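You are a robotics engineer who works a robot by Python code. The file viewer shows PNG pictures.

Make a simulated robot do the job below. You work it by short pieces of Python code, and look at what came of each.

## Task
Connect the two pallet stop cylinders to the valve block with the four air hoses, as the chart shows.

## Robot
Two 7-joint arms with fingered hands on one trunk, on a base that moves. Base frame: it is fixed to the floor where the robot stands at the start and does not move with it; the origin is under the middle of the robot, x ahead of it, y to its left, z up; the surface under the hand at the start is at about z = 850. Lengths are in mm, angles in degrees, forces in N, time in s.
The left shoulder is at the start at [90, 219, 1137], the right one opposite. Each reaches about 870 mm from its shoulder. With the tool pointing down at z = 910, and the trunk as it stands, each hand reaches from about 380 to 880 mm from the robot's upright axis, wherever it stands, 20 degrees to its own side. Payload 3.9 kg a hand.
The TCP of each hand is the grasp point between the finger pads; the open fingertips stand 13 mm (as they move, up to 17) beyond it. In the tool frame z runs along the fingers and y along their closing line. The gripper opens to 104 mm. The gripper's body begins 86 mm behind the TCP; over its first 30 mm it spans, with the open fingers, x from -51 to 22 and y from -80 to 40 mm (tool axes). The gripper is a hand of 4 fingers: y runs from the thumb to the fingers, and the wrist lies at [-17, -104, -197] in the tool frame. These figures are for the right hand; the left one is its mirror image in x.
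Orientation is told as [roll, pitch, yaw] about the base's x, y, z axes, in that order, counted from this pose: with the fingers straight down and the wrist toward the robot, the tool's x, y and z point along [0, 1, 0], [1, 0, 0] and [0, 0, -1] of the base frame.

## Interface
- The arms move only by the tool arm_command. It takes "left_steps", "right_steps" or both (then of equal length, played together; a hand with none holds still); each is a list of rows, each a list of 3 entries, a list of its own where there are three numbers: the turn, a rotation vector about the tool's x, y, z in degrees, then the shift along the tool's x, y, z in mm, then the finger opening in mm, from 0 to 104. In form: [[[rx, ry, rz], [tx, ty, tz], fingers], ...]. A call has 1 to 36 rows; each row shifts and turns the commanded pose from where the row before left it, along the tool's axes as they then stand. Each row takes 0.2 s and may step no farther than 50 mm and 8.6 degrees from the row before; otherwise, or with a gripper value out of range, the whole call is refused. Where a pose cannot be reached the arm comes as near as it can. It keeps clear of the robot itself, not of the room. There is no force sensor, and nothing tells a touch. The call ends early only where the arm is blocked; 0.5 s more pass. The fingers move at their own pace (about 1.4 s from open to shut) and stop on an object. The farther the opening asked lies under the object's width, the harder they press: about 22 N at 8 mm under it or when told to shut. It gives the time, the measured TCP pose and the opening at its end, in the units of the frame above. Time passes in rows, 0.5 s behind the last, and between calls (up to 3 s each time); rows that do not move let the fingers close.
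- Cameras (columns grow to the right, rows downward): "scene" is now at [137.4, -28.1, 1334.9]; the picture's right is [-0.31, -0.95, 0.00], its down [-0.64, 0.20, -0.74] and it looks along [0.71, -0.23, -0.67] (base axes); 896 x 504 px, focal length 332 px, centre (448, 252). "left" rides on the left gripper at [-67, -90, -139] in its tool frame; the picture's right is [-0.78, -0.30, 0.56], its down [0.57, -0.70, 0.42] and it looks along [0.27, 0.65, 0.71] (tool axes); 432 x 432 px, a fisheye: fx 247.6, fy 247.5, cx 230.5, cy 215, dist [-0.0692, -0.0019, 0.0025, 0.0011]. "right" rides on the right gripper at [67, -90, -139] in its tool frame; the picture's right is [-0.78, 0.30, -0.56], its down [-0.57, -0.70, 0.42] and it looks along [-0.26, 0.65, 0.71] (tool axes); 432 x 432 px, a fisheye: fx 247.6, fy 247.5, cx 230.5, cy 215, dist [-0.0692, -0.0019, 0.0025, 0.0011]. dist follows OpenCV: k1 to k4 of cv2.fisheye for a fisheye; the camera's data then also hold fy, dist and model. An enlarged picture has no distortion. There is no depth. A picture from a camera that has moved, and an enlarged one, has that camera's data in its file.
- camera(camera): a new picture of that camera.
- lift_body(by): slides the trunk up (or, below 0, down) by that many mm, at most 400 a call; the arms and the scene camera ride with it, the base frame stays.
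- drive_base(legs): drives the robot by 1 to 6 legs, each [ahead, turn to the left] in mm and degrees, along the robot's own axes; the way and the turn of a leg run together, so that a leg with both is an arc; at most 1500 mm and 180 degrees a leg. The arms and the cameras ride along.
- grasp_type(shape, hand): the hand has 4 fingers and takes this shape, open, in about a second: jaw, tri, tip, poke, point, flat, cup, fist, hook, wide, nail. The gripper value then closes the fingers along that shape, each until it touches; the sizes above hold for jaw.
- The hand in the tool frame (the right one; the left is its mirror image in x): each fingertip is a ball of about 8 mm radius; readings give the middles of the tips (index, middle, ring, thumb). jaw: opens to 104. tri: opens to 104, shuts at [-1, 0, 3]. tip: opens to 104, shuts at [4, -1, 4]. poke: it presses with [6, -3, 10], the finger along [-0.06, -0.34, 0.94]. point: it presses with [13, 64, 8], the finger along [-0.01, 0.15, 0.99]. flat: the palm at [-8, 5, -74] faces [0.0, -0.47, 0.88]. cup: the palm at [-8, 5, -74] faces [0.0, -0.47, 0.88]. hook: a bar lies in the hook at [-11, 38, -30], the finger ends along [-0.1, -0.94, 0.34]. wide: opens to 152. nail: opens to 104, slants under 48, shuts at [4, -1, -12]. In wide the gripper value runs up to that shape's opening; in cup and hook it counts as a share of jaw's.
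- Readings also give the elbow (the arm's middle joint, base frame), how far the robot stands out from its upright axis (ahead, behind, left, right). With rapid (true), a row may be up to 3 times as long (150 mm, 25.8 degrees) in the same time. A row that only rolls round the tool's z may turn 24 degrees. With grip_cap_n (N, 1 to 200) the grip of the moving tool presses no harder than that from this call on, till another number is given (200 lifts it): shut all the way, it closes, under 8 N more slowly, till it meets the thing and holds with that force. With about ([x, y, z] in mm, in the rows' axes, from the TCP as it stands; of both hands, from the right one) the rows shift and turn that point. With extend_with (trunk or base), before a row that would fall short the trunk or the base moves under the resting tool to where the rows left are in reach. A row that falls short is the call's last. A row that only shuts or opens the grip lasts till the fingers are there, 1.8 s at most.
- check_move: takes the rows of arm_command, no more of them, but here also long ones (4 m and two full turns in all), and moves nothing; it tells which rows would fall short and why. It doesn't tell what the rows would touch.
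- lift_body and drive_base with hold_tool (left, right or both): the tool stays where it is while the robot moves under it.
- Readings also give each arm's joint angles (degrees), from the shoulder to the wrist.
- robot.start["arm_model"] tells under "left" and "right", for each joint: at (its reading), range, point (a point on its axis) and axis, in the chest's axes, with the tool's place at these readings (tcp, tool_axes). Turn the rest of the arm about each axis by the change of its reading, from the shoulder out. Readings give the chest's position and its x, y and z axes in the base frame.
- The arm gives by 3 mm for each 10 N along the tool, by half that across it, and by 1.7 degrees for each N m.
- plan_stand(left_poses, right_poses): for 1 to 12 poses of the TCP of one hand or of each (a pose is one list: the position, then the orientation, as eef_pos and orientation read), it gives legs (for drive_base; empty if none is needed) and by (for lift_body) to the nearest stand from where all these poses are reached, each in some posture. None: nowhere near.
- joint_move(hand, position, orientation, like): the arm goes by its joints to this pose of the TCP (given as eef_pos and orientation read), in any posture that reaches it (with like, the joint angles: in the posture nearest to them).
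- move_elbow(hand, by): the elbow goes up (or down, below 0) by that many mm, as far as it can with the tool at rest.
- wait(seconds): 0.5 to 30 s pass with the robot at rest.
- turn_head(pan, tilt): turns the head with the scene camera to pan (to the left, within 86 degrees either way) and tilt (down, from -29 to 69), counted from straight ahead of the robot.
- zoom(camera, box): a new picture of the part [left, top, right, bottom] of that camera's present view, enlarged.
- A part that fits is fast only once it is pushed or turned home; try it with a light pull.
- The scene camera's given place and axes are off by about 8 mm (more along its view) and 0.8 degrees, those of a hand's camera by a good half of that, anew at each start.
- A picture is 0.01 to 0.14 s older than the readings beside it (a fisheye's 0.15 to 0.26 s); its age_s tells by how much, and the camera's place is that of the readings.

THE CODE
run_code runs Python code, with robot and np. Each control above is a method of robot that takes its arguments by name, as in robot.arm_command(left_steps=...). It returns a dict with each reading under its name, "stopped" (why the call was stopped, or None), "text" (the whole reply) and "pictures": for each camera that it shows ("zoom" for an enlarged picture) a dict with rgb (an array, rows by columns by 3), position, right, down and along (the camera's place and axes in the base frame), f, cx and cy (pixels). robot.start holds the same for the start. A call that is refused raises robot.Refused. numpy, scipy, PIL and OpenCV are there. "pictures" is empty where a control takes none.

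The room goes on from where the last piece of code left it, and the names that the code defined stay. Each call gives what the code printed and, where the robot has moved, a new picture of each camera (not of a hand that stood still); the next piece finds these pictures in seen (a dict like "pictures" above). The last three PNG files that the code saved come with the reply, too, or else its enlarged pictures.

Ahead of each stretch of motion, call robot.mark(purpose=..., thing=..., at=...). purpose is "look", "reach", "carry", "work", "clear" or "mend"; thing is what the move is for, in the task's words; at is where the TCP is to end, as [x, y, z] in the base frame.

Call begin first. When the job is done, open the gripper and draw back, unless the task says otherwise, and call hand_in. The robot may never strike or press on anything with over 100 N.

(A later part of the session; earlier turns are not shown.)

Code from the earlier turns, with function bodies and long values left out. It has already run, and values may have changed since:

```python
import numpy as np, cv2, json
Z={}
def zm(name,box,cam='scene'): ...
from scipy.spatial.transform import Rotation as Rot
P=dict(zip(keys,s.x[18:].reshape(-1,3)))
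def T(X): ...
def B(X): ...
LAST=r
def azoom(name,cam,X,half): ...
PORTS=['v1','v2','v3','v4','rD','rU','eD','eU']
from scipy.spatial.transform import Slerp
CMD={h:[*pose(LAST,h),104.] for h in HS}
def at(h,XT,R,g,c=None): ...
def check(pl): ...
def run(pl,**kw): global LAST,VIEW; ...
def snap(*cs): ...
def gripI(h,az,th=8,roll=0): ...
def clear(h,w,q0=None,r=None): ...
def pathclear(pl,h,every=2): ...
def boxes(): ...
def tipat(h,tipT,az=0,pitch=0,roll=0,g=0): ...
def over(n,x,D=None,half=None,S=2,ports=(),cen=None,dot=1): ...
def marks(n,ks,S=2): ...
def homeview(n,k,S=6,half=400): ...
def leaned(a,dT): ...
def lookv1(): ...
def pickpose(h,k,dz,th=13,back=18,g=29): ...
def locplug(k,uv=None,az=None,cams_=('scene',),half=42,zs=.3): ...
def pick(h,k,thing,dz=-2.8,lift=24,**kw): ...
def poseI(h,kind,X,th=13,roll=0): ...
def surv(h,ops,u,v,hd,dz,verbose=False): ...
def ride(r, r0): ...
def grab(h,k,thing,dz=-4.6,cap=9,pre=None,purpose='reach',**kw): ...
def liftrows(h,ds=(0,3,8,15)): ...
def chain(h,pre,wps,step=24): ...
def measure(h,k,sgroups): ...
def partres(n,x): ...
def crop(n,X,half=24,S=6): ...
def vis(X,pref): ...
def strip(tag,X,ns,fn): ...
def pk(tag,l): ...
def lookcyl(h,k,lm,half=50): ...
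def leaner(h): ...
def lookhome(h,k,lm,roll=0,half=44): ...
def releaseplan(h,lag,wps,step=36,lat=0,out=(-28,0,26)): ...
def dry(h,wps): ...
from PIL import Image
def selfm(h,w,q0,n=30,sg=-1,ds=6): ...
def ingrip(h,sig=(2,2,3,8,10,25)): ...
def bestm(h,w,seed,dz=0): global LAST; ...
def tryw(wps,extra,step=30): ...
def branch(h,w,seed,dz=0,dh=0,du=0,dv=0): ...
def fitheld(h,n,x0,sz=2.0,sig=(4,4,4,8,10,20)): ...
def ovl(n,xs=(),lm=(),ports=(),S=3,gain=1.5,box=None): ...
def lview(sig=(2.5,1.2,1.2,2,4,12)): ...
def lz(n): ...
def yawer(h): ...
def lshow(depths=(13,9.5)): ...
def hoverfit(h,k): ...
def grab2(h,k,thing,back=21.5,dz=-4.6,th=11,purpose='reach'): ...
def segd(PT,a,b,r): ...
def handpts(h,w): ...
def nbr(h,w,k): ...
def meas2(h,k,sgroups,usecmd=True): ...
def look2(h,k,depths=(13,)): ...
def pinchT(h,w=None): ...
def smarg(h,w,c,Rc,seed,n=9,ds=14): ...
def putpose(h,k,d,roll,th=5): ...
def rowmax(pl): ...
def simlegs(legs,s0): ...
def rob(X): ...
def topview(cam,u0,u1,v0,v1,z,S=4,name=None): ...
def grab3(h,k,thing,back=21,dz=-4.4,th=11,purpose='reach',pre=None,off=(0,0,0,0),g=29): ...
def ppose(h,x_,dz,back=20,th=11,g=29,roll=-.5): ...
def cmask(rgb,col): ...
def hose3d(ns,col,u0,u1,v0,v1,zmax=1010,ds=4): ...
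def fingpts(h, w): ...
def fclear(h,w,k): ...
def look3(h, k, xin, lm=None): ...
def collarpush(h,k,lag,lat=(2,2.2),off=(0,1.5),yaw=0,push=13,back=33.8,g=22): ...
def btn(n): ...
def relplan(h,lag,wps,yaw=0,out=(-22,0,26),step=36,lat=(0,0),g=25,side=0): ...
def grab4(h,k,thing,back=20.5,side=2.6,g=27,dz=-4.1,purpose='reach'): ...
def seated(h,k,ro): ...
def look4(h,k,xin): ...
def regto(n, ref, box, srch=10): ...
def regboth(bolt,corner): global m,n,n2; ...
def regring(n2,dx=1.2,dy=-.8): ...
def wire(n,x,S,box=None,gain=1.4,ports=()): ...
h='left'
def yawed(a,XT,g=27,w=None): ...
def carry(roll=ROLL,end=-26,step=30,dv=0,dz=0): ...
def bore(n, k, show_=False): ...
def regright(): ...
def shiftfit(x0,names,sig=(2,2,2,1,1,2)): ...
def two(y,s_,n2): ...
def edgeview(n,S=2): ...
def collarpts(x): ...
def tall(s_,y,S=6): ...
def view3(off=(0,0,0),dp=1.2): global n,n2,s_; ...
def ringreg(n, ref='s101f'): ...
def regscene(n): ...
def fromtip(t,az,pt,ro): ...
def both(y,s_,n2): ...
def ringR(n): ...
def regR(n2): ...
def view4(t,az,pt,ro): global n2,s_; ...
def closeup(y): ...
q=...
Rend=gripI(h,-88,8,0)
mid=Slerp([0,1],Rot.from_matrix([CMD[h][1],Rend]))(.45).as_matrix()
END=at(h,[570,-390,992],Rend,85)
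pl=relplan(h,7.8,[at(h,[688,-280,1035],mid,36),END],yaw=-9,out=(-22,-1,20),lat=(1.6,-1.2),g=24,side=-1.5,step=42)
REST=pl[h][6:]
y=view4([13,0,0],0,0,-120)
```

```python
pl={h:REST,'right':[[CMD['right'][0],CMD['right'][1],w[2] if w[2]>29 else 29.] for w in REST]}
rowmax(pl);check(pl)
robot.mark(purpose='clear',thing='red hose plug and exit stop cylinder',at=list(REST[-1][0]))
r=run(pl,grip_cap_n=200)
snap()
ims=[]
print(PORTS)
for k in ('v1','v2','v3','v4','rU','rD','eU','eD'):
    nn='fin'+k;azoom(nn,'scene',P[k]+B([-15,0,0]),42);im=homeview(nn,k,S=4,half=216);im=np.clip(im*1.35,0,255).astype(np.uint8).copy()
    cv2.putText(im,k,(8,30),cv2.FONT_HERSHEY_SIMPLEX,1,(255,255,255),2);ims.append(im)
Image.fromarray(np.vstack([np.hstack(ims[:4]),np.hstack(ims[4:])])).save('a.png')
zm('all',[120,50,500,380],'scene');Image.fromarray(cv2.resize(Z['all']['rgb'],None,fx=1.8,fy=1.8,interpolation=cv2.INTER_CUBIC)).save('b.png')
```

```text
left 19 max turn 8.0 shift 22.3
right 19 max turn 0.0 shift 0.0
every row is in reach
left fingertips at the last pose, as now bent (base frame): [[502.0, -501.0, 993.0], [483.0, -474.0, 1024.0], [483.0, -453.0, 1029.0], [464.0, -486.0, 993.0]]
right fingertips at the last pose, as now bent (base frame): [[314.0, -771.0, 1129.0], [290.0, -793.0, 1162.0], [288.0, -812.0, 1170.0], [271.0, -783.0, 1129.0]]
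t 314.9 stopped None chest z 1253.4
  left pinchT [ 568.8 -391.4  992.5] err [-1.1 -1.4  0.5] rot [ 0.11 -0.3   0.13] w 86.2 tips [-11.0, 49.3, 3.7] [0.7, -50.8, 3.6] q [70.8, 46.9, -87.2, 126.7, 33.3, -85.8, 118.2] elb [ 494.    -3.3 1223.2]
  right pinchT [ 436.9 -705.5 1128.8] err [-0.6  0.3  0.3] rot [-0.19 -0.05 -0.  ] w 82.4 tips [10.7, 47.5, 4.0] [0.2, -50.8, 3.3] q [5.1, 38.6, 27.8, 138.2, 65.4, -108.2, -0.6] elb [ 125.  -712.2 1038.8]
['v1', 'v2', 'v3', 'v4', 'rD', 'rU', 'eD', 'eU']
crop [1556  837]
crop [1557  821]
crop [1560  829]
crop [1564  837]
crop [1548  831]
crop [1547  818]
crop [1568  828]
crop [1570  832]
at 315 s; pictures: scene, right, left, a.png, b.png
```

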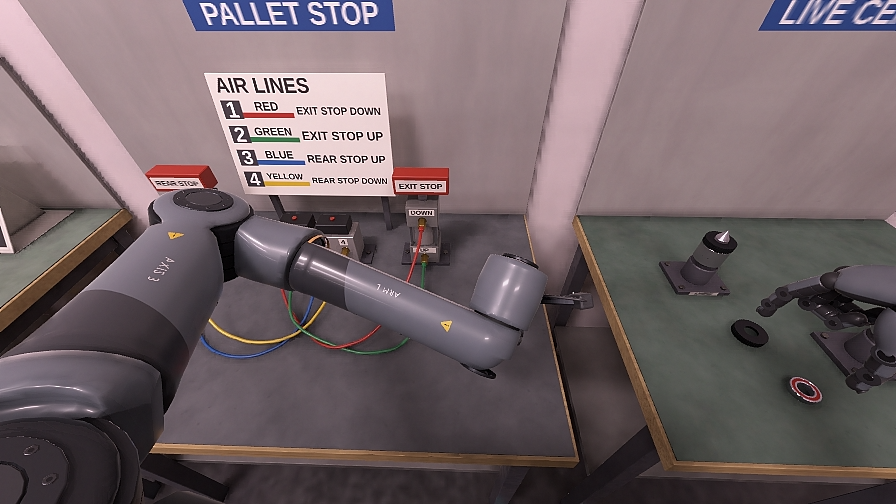

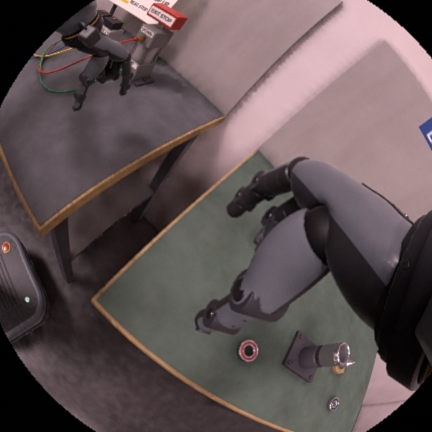

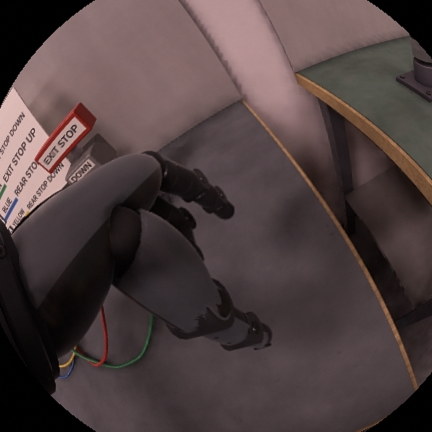

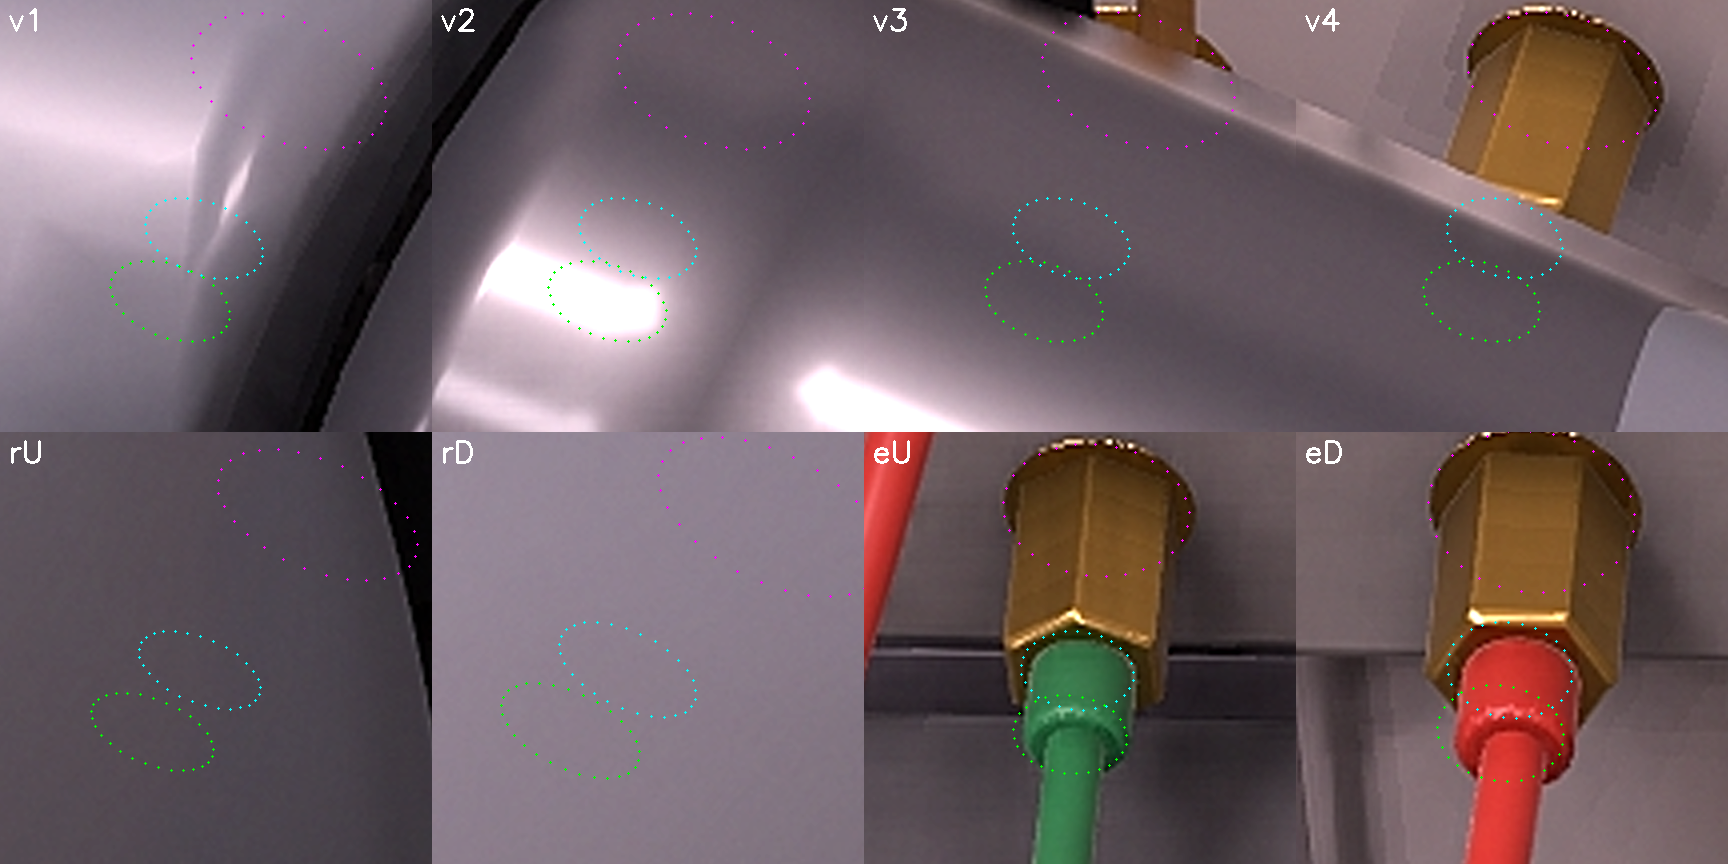

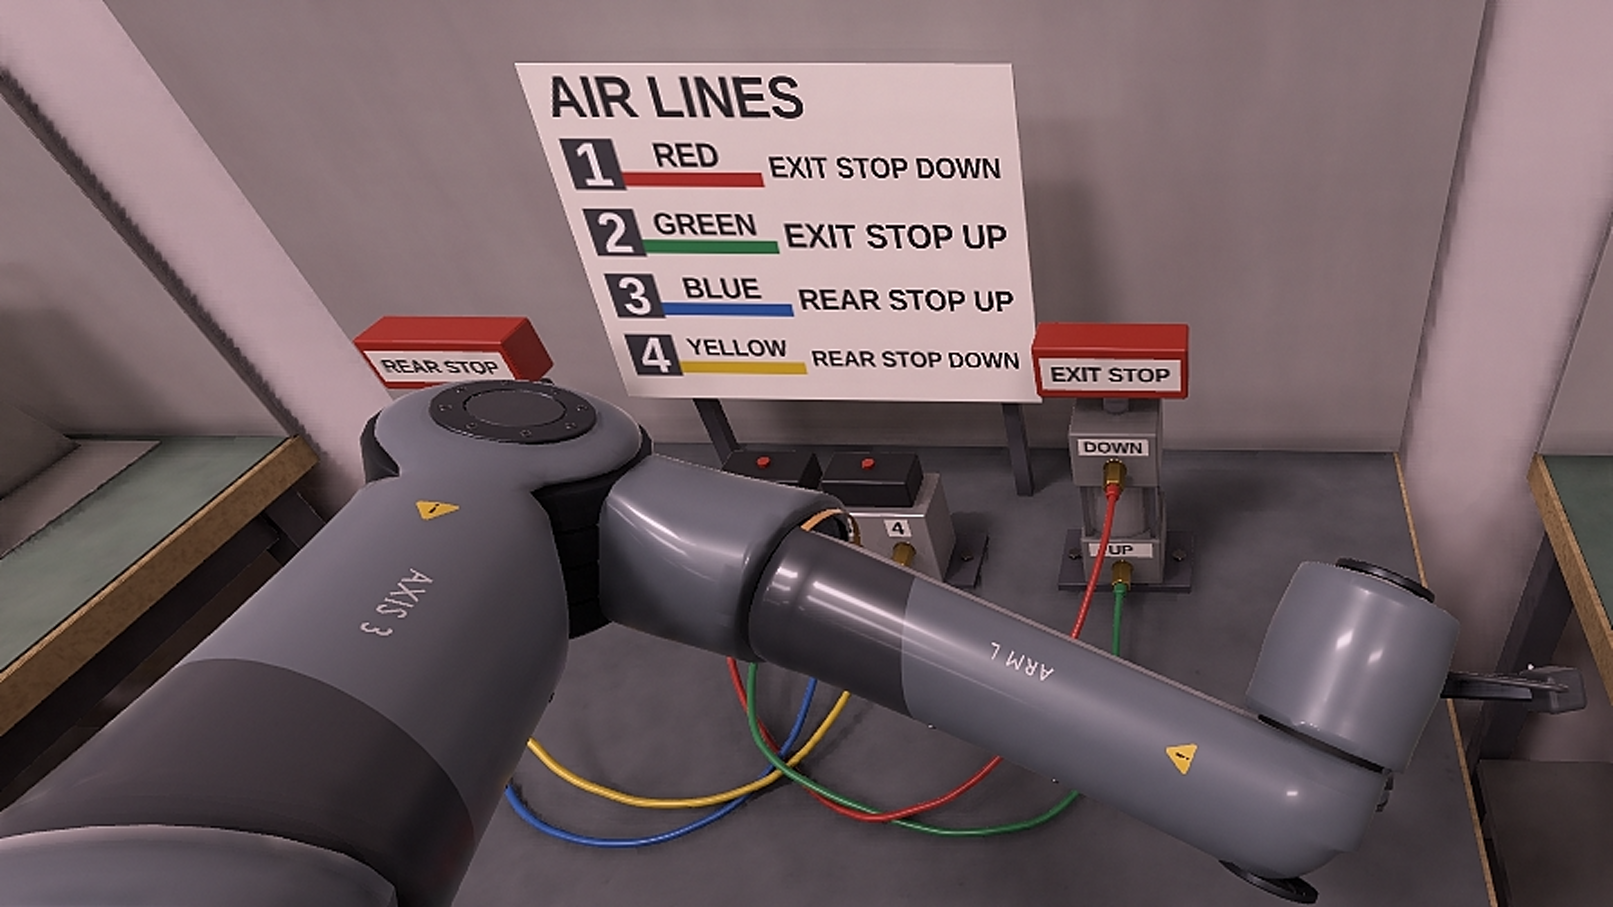

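```python
azoom('rr','right',(P['rU']+P['rD'])/2+B([-30,0,0]),36)
a=ovl('rr',[],[],['rU','rD','v1','v2','v3','v4'],S=2,gain=1.3)
b=ovl('r111s',[(np.r_[T(P[k]),0,0,0],(0,255,255)) for k in ('v1','v2','v3','v4','eU')],[],[],S=2,gain=1.3)
Image.fromarray(np.hstack([a,b])).save('a.png')
```

```text
at 315 s; pictures: a.png
```

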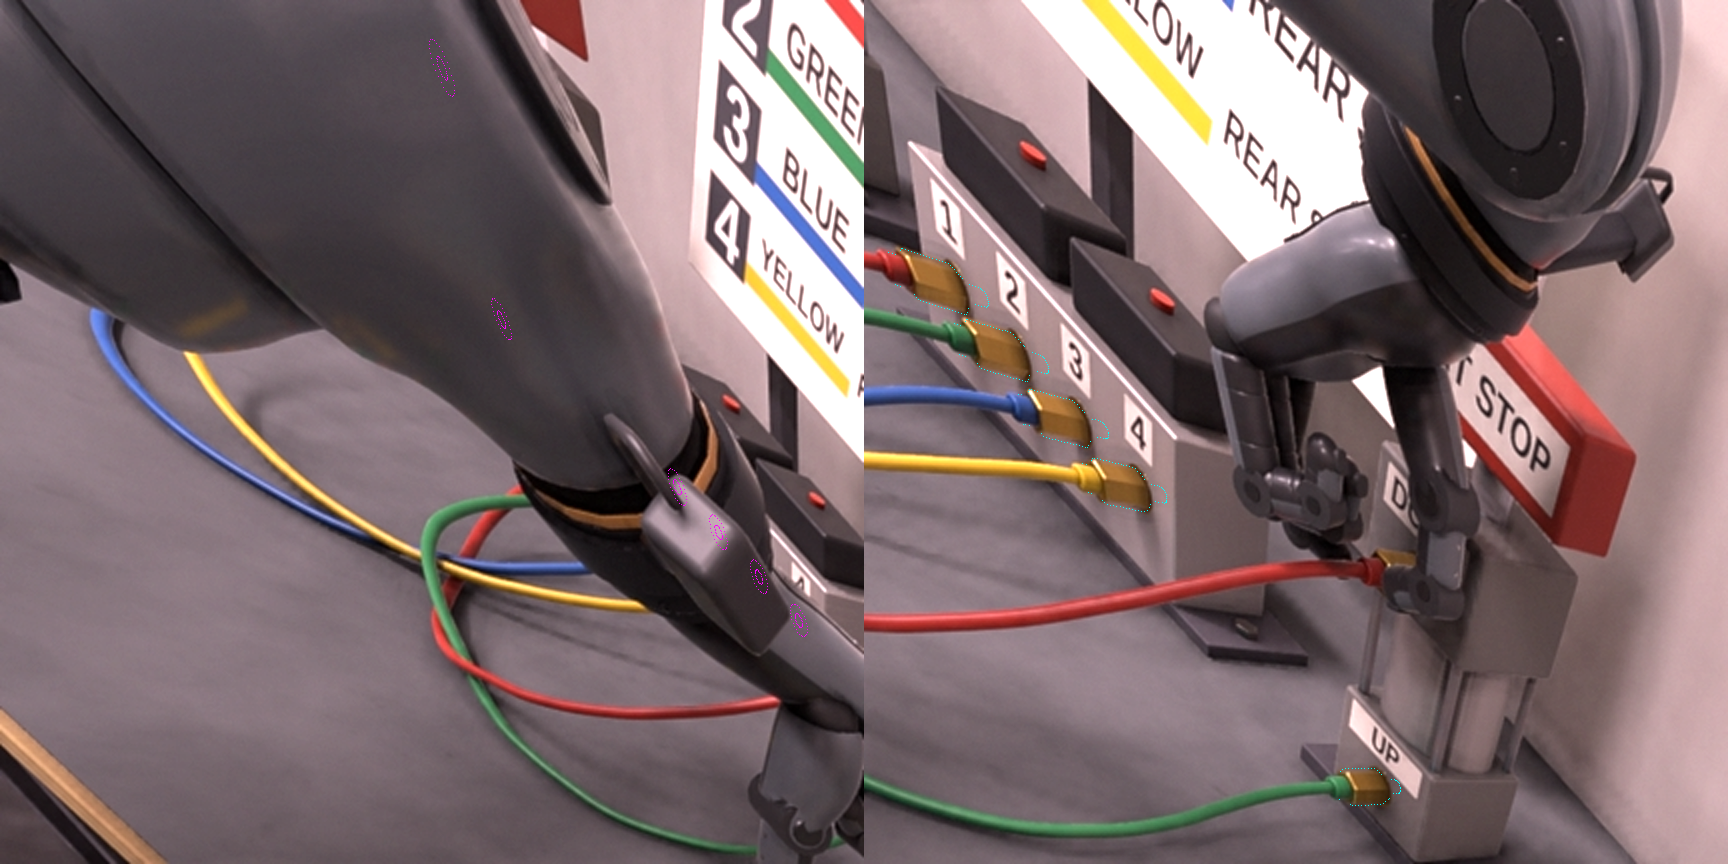

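Request:
hand_in()

```text
Handed in.
```

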